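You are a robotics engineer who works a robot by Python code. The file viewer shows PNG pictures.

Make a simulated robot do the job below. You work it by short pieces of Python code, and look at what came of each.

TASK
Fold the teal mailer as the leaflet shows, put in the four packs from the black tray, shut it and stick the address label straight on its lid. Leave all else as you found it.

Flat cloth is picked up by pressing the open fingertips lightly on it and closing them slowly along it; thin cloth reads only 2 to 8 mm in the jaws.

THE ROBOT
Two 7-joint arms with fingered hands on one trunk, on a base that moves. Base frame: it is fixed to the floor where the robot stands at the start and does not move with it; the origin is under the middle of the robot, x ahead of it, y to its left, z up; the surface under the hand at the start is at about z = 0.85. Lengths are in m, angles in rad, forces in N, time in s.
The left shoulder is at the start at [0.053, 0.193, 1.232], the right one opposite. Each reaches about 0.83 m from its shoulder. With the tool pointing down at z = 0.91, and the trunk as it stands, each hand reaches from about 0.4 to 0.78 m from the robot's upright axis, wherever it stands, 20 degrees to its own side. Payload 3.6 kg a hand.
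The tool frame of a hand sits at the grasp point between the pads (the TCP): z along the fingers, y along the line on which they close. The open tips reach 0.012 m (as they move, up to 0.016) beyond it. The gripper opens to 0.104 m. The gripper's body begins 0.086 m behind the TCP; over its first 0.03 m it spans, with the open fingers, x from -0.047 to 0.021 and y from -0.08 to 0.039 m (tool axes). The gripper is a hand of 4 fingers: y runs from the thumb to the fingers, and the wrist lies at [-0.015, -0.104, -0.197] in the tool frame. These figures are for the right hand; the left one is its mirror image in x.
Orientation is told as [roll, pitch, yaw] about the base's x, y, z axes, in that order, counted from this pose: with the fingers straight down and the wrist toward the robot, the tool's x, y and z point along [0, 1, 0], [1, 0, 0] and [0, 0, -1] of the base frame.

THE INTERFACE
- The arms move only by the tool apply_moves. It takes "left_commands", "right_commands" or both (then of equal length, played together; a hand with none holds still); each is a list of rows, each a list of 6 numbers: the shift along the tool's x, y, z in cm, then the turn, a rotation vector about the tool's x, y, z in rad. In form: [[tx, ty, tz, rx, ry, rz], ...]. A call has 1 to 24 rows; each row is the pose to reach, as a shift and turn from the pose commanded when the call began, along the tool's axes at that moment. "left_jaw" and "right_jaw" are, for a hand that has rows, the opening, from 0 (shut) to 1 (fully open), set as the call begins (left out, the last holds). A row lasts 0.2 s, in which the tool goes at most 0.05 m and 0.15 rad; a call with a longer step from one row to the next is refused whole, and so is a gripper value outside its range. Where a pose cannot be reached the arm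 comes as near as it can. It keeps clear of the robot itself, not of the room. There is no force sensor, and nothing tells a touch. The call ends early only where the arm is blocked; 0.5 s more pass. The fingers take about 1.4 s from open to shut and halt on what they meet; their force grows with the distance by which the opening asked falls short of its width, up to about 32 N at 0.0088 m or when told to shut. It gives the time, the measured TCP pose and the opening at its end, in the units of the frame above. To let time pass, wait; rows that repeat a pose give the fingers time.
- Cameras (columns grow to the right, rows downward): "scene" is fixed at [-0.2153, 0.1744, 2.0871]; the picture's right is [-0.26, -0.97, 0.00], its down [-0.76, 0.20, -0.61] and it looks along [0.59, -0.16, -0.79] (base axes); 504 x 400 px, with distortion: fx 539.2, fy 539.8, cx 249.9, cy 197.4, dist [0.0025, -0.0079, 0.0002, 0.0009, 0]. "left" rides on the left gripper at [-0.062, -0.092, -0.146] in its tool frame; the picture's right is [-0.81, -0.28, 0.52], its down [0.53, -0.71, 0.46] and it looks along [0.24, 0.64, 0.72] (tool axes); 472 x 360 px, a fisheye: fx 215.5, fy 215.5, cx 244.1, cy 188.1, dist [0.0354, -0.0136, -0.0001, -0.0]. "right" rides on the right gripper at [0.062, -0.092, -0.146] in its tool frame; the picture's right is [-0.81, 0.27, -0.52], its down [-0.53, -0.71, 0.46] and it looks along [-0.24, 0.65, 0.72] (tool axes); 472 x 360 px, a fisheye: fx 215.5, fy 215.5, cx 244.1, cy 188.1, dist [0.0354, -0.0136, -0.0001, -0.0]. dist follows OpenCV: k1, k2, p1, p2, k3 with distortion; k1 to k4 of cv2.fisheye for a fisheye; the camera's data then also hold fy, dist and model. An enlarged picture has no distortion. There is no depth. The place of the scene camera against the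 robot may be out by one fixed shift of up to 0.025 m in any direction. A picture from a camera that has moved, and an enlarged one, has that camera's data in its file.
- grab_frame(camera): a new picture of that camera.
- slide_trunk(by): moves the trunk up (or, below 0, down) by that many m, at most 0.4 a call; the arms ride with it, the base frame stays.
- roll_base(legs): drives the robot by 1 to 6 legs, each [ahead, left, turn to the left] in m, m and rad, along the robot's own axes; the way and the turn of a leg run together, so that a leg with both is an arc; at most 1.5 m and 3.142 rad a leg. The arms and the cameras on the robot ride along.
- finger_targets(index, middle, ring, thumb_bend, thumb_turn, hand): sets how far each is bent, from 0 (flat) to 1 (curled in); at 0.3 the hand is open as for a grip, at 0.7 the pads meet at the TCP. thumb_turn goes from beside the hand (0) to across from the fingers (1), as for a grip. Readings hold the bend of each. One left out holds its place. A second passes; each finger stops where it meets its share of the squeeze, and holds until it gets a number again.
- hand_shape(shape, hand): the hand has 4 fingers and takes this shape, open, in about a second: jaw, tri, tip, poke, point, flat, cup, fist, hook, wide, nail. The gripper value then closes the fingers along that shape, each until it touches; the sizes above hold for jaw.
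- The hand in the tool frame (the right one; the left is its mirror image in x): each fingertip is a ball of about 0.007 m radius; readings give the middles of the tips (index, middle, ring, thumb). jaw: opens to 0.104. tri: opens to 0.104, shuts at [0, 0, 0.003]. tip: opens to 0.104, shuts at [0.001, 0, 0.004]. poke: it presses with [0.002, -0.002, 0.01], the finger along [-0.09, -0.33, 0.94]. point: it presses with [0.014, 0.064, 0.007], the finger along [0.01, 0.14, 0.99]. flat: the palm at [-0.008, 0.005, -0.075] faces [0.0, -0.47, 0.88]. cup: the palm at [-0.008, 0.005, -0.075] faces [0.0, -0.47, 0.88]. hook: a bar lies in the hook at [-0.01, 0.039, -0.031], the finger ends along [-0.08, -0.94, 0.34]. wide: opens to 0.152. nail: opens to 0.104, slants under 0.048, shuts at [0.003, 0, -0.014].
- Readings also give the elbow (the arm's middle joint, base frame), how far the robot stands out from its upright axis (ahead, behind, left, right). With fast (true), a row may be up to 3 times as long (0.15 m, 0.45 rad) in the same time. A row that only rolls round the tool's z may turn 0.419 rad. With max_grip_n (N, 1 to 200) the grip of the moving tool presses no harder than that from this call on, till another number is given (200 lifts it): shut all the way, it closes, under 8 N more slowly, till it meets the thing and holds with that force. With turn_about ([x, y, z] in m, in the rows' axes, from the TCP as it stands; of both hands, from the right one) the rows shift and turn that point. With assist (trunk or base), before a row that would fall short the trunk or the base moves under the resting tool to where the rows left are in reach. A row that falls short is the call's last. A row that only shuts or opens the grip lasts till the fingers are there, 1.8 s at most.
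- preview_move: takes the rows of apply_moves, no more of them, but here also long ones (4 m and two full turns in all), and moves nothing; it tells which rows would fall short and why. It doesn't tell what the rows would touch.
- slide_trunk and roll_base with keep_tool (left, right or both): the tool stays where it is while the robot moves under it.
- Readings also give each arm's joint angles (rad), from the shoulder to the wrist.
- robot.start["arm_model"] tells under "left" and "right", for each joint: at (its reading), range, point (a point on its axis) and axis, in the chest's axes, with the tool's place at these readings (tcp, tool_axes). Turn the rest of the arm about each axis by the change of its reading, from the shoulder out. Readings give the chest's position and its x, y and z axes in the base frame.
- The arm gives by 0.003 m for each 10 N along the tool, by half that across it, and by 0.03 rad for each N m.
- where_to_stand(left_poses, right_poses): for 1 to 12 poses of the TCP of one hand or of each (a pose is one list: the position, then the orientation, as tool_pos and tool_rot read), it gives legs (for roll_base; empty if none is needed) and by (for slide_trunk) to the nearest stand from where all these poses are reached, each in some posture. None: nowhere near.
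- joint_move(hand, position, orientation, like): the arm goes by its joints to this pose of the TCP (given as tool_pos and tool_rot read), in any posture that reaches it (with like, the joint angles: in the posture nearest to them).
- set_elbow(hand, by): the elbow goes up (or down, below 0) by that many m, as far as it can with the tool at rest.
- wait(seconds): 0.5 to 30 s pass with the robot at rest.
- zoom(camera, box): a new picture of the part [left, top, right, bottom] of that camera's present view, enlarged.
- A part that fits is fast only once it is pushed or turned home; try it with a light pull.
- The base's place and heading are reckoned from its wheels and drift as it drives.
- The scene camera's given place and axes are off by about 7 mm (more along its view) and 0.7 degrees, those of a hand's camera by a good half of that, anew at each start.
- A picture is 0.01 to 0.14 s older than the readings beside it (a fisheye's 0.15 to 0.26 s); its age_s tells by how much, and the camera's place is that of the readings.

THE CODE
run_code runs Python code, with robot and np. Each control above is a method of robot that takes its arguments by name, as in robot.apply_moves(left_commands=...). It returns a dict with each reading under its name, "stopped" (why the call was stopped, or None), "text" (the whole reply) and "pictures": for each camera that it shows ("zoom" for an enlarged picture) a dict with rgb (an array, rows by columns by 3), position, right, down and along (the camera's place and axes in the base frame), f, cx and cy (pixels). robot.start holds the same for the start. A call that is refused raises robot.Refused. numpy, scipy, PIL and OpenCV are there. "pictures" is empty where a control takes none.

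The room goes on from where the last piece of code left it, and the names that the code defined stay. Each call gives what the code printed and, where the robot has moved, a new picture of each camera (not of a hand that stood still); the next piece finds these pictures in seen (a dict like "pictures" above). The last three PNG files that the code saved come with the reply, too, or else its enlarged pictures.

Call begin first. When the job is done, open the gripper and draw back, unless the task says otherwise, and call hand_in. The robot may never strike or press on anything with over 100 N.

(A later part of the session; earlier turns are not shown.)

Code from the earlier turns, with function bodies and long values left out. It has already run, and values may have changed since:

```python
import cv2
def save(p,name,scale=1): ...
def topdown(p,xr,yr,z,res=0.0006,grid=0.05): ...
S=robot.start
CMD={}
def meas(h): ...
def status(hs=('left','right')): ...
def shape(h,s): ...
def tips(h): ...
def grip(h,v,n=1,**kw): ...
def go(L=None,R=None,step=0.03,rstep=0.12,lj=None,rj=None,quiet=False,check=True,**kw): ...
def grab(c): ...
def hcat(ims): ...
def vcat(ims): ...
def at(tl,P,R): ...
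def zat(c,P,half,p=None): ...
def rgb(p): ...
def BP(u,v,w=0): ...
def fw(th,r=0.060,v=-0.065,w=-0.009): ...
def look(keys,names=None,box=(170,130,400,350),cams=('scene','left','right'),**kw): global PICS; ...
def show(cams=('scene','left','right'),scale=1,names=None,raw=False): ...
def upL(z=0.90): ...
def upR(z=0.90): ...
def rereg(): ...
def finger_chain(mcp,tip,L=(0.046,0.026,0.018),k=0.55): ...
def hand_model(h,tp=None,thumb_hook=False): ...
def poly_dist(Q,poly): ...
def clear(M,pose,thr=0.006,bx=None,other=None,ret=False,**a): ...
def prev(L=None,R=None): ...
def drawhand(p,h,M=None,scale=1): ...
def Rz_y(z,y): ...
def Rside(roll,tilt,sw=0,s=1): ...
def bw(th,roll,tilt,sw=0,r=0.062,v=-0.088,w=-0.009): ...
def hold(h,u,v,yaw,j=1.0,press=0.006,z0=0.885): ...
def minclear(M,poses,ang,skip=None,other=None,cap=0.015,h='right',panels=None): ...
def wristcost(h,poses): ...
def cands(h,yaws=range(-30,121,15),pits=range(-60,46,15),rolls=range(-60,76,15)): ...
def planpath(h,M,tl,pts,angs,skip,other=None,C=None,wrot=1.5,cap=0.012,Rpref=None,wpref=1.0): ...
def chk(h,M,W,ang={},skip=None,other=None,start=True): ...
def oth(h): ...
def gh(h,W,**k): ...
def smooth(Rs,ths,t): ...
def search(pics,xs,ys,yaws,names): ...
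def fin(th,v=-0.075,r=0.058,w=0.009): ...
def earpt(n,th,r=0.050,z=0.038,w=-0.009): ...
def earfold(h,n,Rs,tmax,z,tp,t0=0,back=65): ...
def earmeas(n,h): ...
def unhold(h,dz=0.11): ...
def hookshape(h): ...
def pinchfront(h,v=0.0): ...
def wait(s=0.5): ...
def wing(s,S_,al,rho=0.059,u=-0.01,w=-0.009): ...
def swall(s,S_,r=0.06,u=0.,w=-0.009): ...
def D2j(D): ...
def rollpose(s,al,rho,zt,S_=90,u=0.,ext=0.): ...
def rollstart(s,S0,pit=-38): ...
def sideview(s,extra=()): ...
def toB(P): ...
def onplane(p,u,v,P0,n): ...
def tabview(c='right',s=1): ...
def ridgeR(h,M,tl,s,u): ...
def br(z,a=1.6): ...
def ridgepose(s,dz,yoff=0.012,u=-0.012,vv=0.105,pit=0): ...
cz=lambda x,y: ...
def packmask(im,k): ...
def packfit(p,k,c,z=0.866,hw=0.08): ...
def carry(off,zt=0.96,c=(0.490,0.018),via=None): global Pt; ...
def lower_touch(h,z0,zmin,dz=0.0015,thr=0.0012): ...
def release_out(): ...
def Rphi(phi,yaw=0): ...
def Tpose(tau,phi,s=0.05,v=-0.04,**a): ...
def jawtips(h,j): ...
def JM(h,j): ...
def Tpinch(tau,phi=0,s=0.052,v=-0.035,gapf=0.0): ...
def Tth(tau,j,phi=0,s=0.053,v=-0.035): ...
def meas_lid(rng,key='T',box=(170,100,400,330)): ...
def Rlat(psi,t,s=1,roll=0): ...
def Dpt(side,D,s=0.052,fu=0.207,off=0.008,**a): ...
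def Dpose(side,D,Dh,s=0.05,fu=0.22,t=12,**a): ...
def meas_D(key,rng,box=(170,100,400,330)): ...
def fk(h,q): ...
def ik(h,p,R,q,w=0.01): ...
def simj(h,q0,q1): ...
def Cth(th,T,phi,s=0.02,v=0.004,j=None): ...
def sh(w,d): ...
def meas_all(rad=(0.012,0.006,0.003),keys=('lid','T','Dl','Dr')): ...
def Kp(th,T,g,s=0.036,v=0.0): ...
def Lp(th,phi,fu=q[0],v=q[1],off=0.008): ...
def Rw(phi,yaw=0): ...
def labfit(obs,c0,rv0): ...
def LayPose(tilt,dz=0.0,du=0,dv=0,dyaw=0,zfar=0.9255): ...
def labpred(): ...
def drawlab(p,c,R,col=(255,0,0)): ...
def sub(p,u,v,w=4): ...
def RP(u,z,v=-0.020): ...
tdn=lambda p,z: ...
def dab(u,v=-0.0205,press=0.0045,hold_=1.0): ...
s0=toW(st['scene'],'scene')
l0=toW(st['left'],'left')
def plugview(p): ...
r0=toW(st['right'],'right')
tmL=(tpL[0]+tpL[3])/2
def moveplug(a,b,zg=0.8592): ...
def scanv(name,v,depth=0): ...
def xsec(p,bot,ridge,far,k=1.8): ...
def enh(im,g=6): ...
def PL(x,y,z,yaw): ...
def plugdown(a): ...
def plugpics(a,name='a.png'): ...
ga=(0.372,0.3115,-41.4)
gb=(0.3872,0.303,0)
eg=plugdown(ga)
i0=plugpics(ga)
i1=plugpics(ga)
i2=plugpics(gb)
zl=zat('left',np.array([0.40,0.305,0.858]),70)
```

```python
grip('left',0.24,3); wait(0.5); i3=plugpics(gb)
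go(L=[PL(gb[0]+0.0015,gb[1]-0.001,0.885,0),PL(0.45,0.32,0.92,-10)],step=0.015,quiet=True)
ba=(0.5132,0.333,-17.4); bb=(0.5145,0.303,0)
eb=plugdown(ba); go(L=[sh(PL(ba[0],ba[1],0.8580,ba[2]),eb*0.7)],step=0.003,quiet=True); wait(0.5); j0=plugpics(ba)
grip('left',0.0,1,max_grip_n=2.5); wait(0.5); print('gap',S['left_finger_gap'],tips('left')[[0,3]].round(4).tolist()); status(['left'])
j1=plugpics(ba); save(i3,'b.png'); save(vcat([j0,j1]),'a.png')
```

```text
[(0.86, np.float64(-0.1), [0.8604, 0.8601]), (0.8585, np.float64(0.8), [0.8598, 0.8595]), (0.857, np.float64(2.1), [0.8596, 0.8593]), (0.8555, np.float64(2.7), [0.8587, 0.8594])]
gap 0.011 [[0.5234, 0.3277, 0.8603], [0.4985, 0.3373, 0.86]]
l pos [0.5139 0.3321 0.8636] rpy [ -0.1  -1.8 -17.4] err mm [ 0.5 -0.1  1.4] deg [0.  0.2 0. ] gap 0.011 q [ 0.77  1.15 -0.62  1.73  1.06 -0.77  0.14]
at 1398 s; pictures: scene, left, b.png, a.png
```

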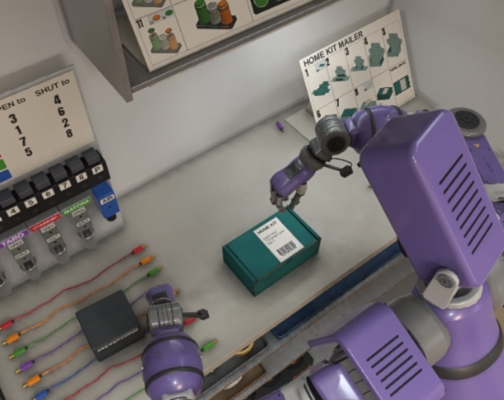

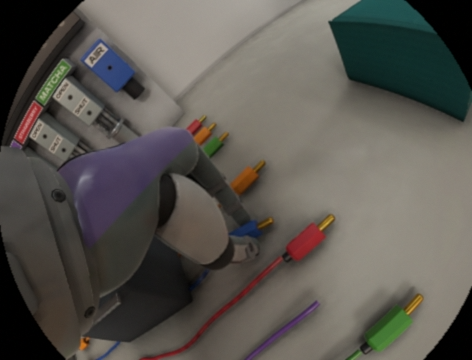

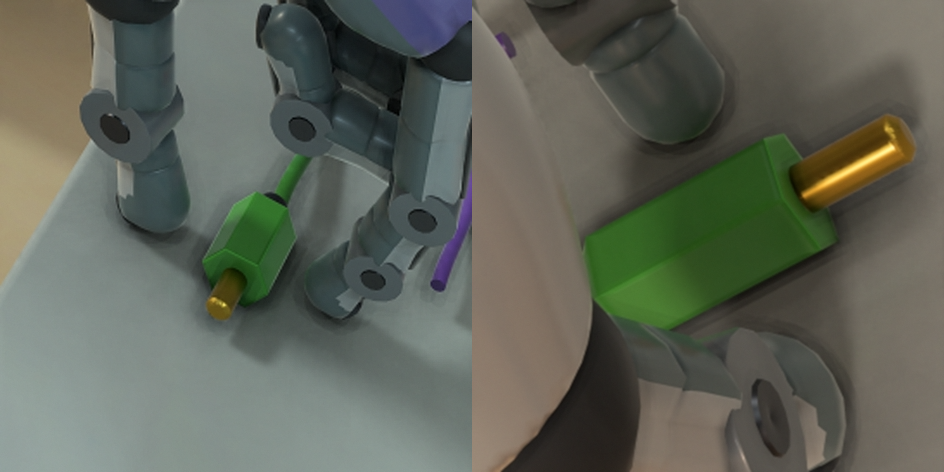

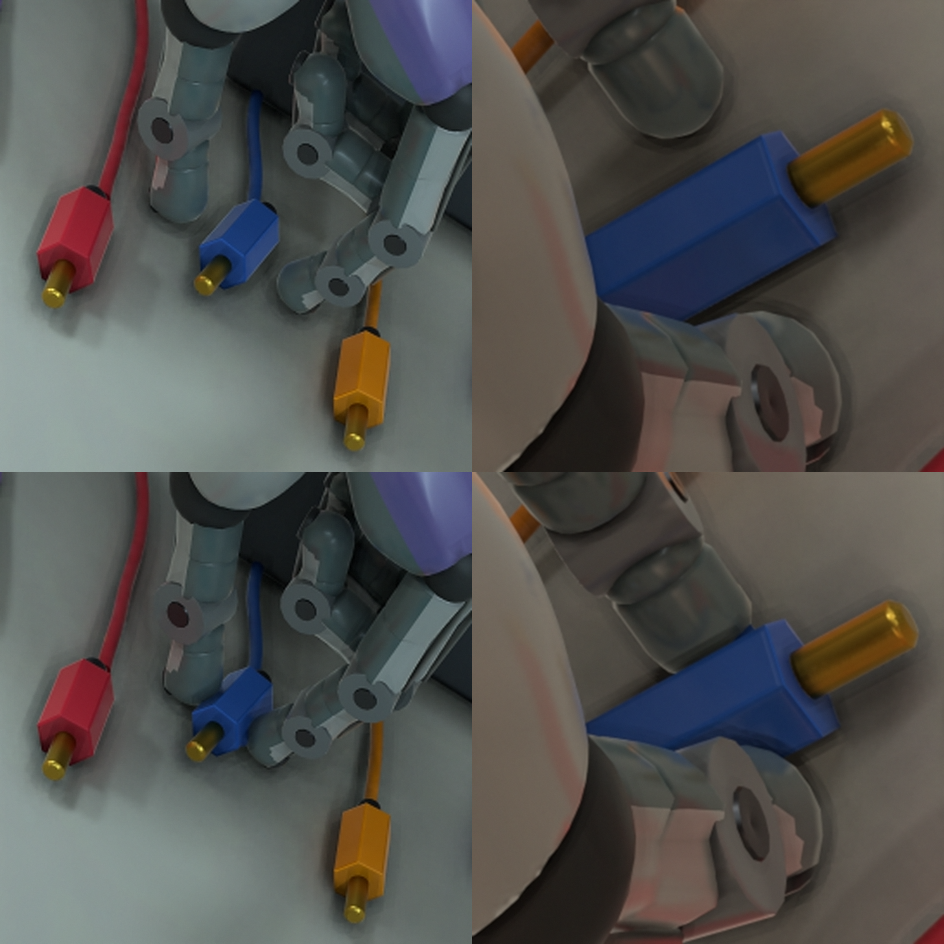

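```python
bb=(0.5165,0.3025,0)
go(L=[sh(PL(ba[0],ba[1],0.8595,ba[2]),eb*0.7),PL(bb[0],bb[1],0.8595,0)],step=0.004,rstep=0.06)
go(L=[PL(bb[0],bb[1],0.8580,0)],step=0.002); wait(0.5); j2=plugpics(bb)
grip('left',0.2,3); wait(0.5); j3=plugpics(bb)
go(L=[PL(bb[0],bb[1],0.885,0),(np.array([0.47,0.36,0.96]),Rw(0,-20))],step=0.015,quiet=True); wait(0.6)
zl=zat('left',np.array([0.45,0.31,0.86]),105); save(hcat([plugview(zl),plugview(l0)]),'a.png'); save(vcat([j2,j3]),'b.png')
```

```text
l pos [0.5176 0.3029 0.8653] rpy [-0.2 -2.2  0. ] err mm [0.8 0.3 1.6] deg [-0.2 -0.2  0. ] gap 0.0108 q [ 0.75  1.04 -0.6   1.87  0.64 -0.99  0.69]
l pos [0.5178 0.3029 0.8649] rpy [-0.2 -2.3  0. ] err mm [1.  0.3 2.7] deg [-0.2 -0.3  0. ] gap 0.0109 q [ 0.75  1.04 -0.6   1.87  0.64 -0.99  0.69]
at 1407 s; pictures: scene, left, a.png, b.png
```

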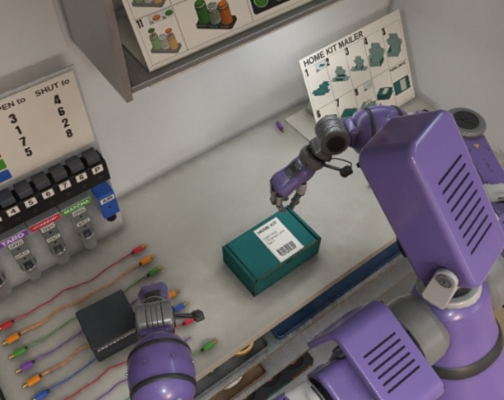

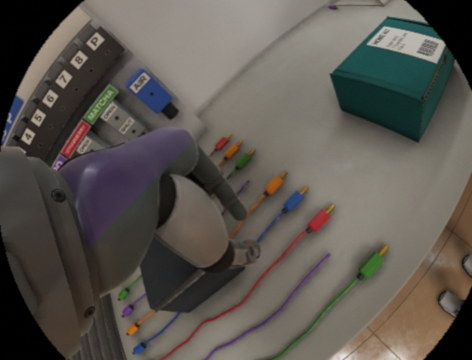

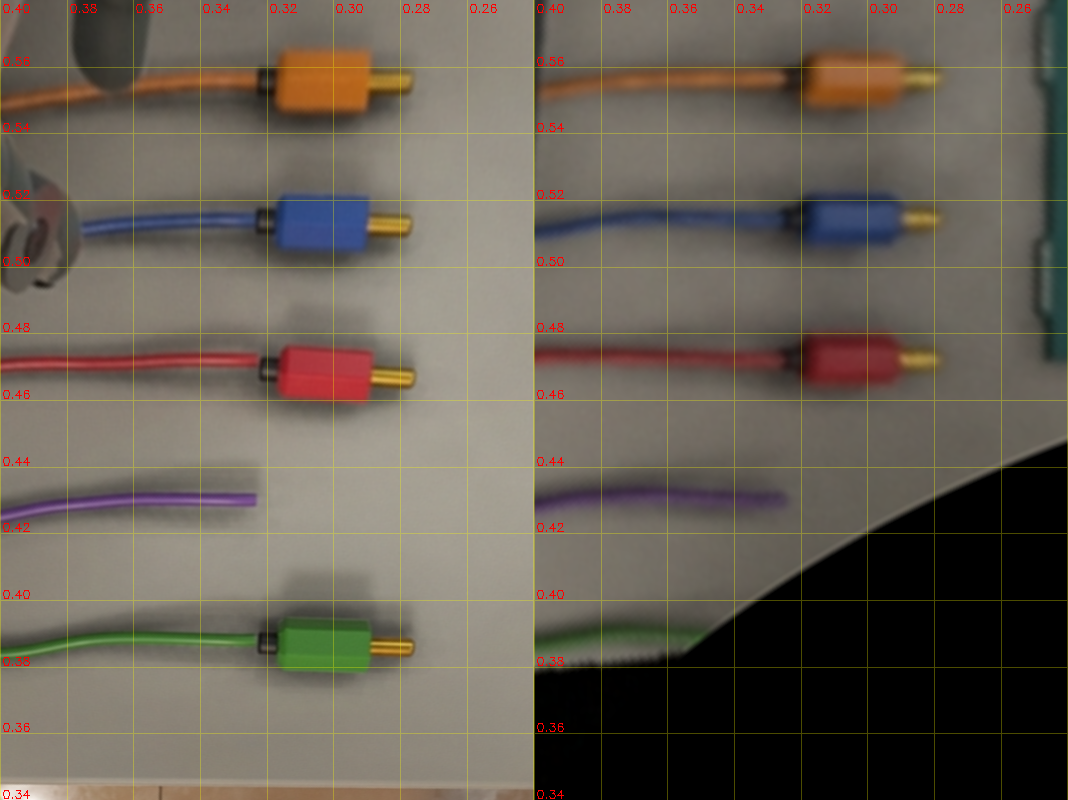

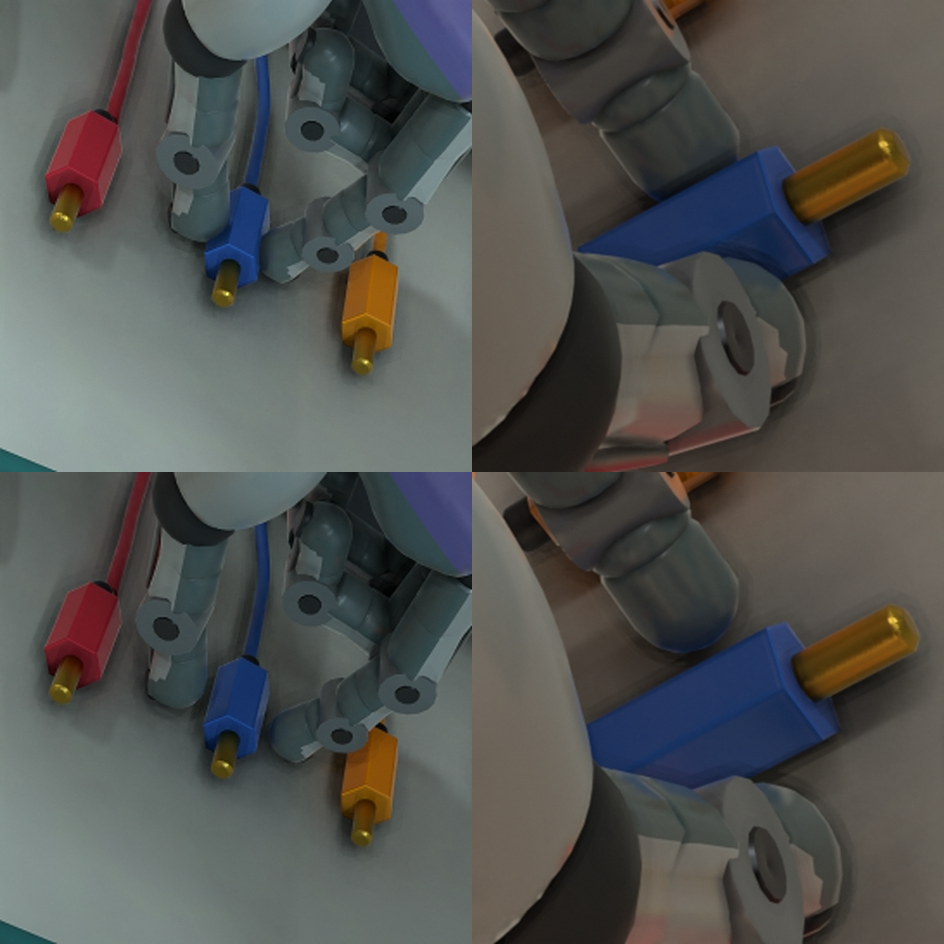

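```python
go(L=[(np.array([0.46,0.30,1.05]),Rw(0,-50))],R=[(np.array([0.50,-0.17,1.05]),Rphi(0,45)),(np.array([0.47,-0.20,1.05]),Rphi(0,10))],max_grip_n=200)
shape('left','jaw'); shape('right','jaw'); grip('left',1.0,2); grip('right',1.0,2); wait(1.0)
s1=grab('scene'); r1=grab('right')
a=hcat([topdown(r0,(0.34,0.92),(-0.76,-0.2),0.858,0.0012,0.05),topdown(r1,(0.34,0.92),(-0.76,-0.2),0.858,0.0012,0.05),topdown(s1,(0.34,0.92),(-0.76,-0.2),0.858,0.0012,0.05)])
save(a,'a.png'); save(hcat([s0['rgb'],s1['rgb']]),'b.png')
zs=zat('scene',BP(0,0,0.05),62); zr=zat('right',BP(0,0,0.05),65); zl=zat('left',BP(0,0,0.05),62); save(hcat([rgb(zs),rgb(zr),rgb(zl)]),'c.png')
```

```text
l pos [0.4591 0.2991 1.0501] rpy [  0.   -0.1 -49.9] err mm [-0.9 -0.9  0.1] deg [-0.  -0.   0.1] gap 0.0228 q [ 1.03  1.3  -0.41  1.91  1.69 -1.27 -0.41]
r pos [ 0.4708 -0.1991  1.0518] rpy [ 0.2 -0.1 10.9] err mm [0.8 0.9 1.8] deg [ 0.2 -0.   0.2] gap 0.008 q [ 2.07  1.17 -1.62  2.24  1.11 -1.18  0.98]
at 1413 s; pictures: scene, right, left, a.png, b.png, c.png
```

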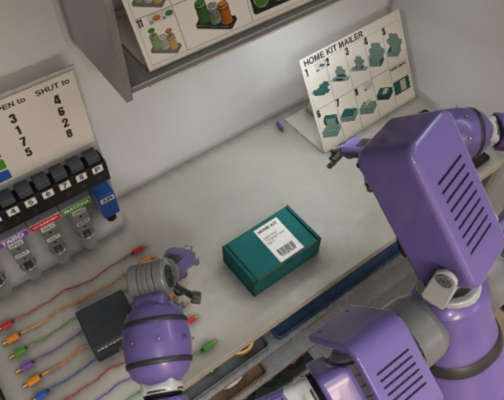

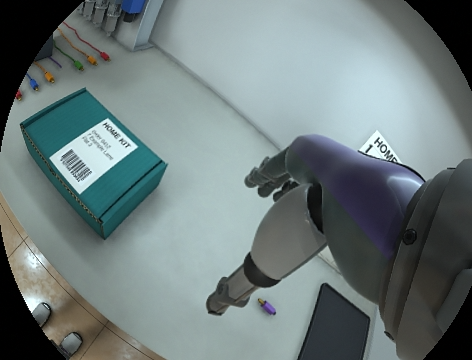

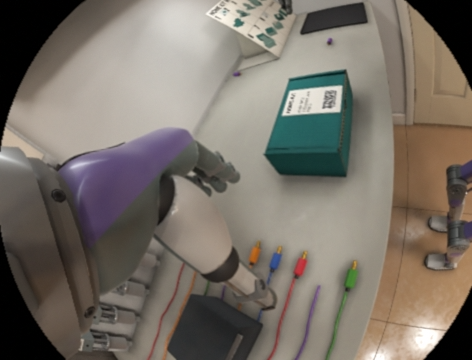

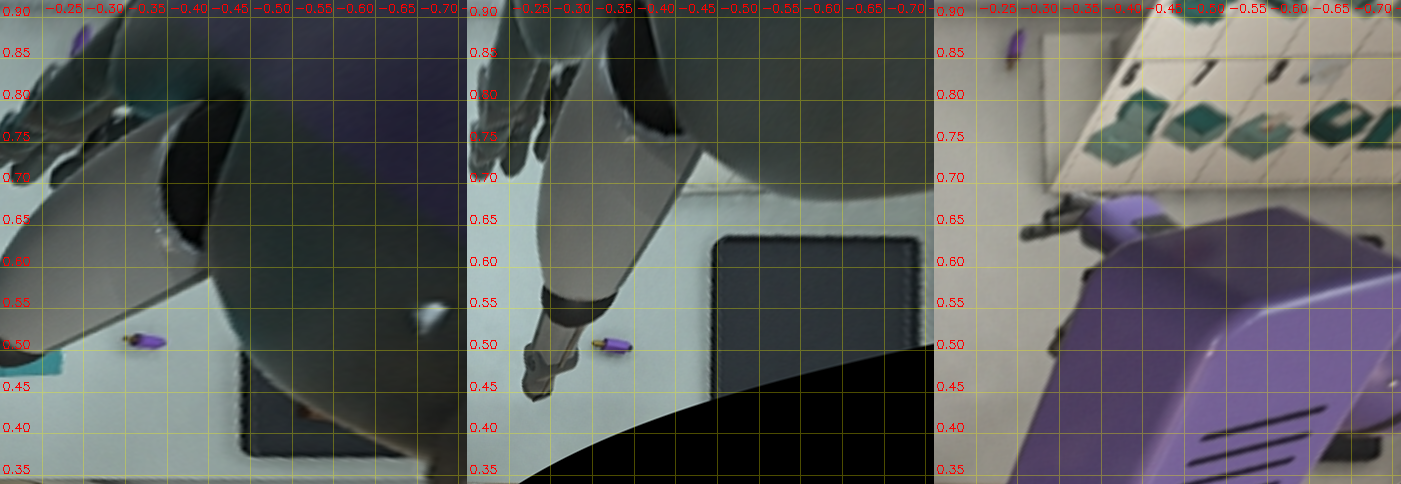

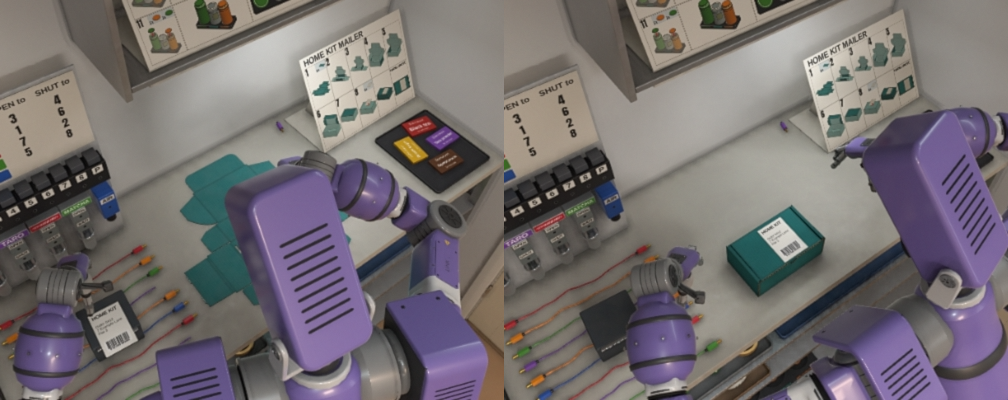

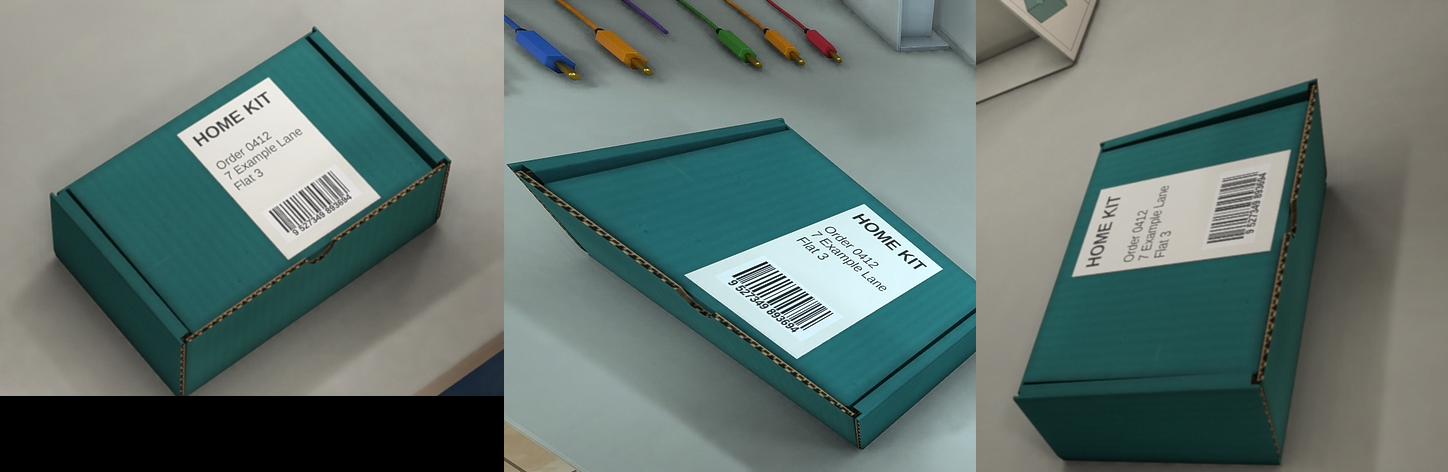

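```python
go(L=[(np.array([0.43,0.36,1.09]),Rw(0,-50))],R=[(np.array([0.44,-0.32,1.09]),Rw(0,10))]); wait(20)
zs2=zat('scene',BP(0,0,0.05),62); save(hcat([rgb(zs),rgb(zs2)]),'a.png'); print(np.abs(cv2.GaussianBlur(zs['rgb'],(0,0),1.5).astype(int)-cv2.GaussianBlur(zs2['rgb'],(0,0),1.5)).mean())
```

```text
l pos [0.4294 0.3611 1.0904] rpy [  0.2  -0.1 -49.8] err mm [-0.6  1.1  0.4] deg [ 0.  -0.2  0.2] gap 0.0987 q [ 0.91  1.57 -0.32  1.85  1.99 -1.21 -0.62]
r pos [ 0.4409 -0.3193  1.0899] rpy [-0.2 -0.1 10.2] err mm [ 0.9  0.7 -0.1] deg [-0.2 -0.1  0.2] gap 0.1037 q [ 2.11  1.53 -1.5   2.19  1.39 -1.17  0.53]
2.4741579151301374
at 1435 s; pictures: scene, right, left, a.png
```

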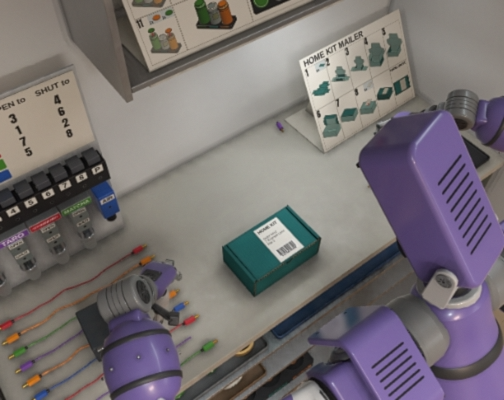

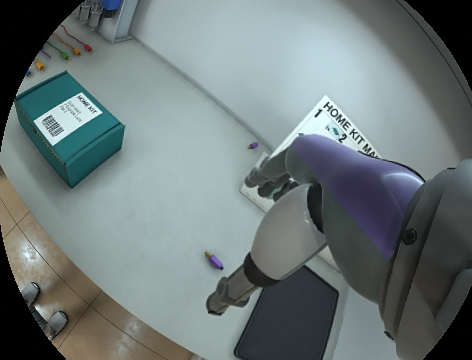

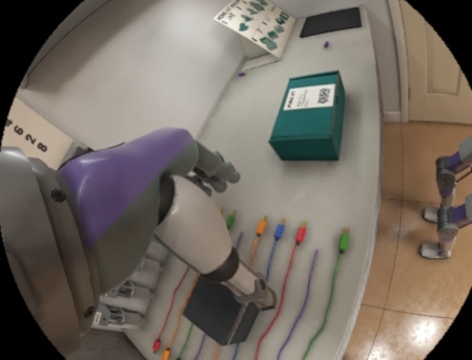

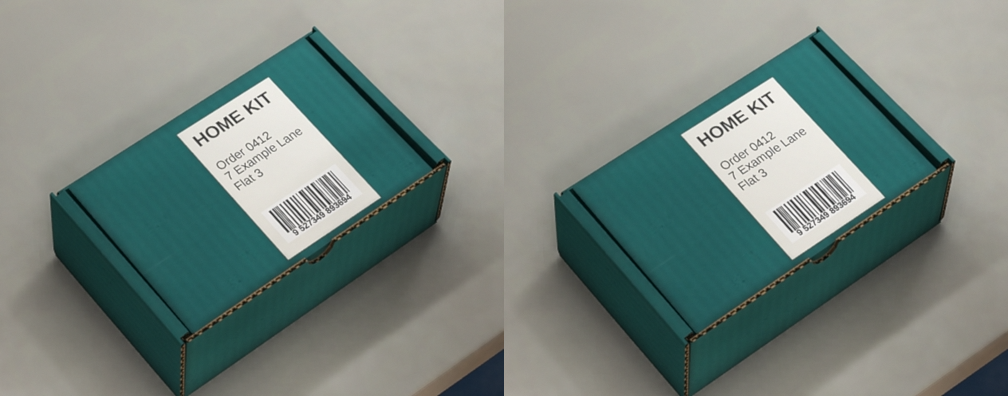

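Request:
hand_in()

```text
Handed in.
```

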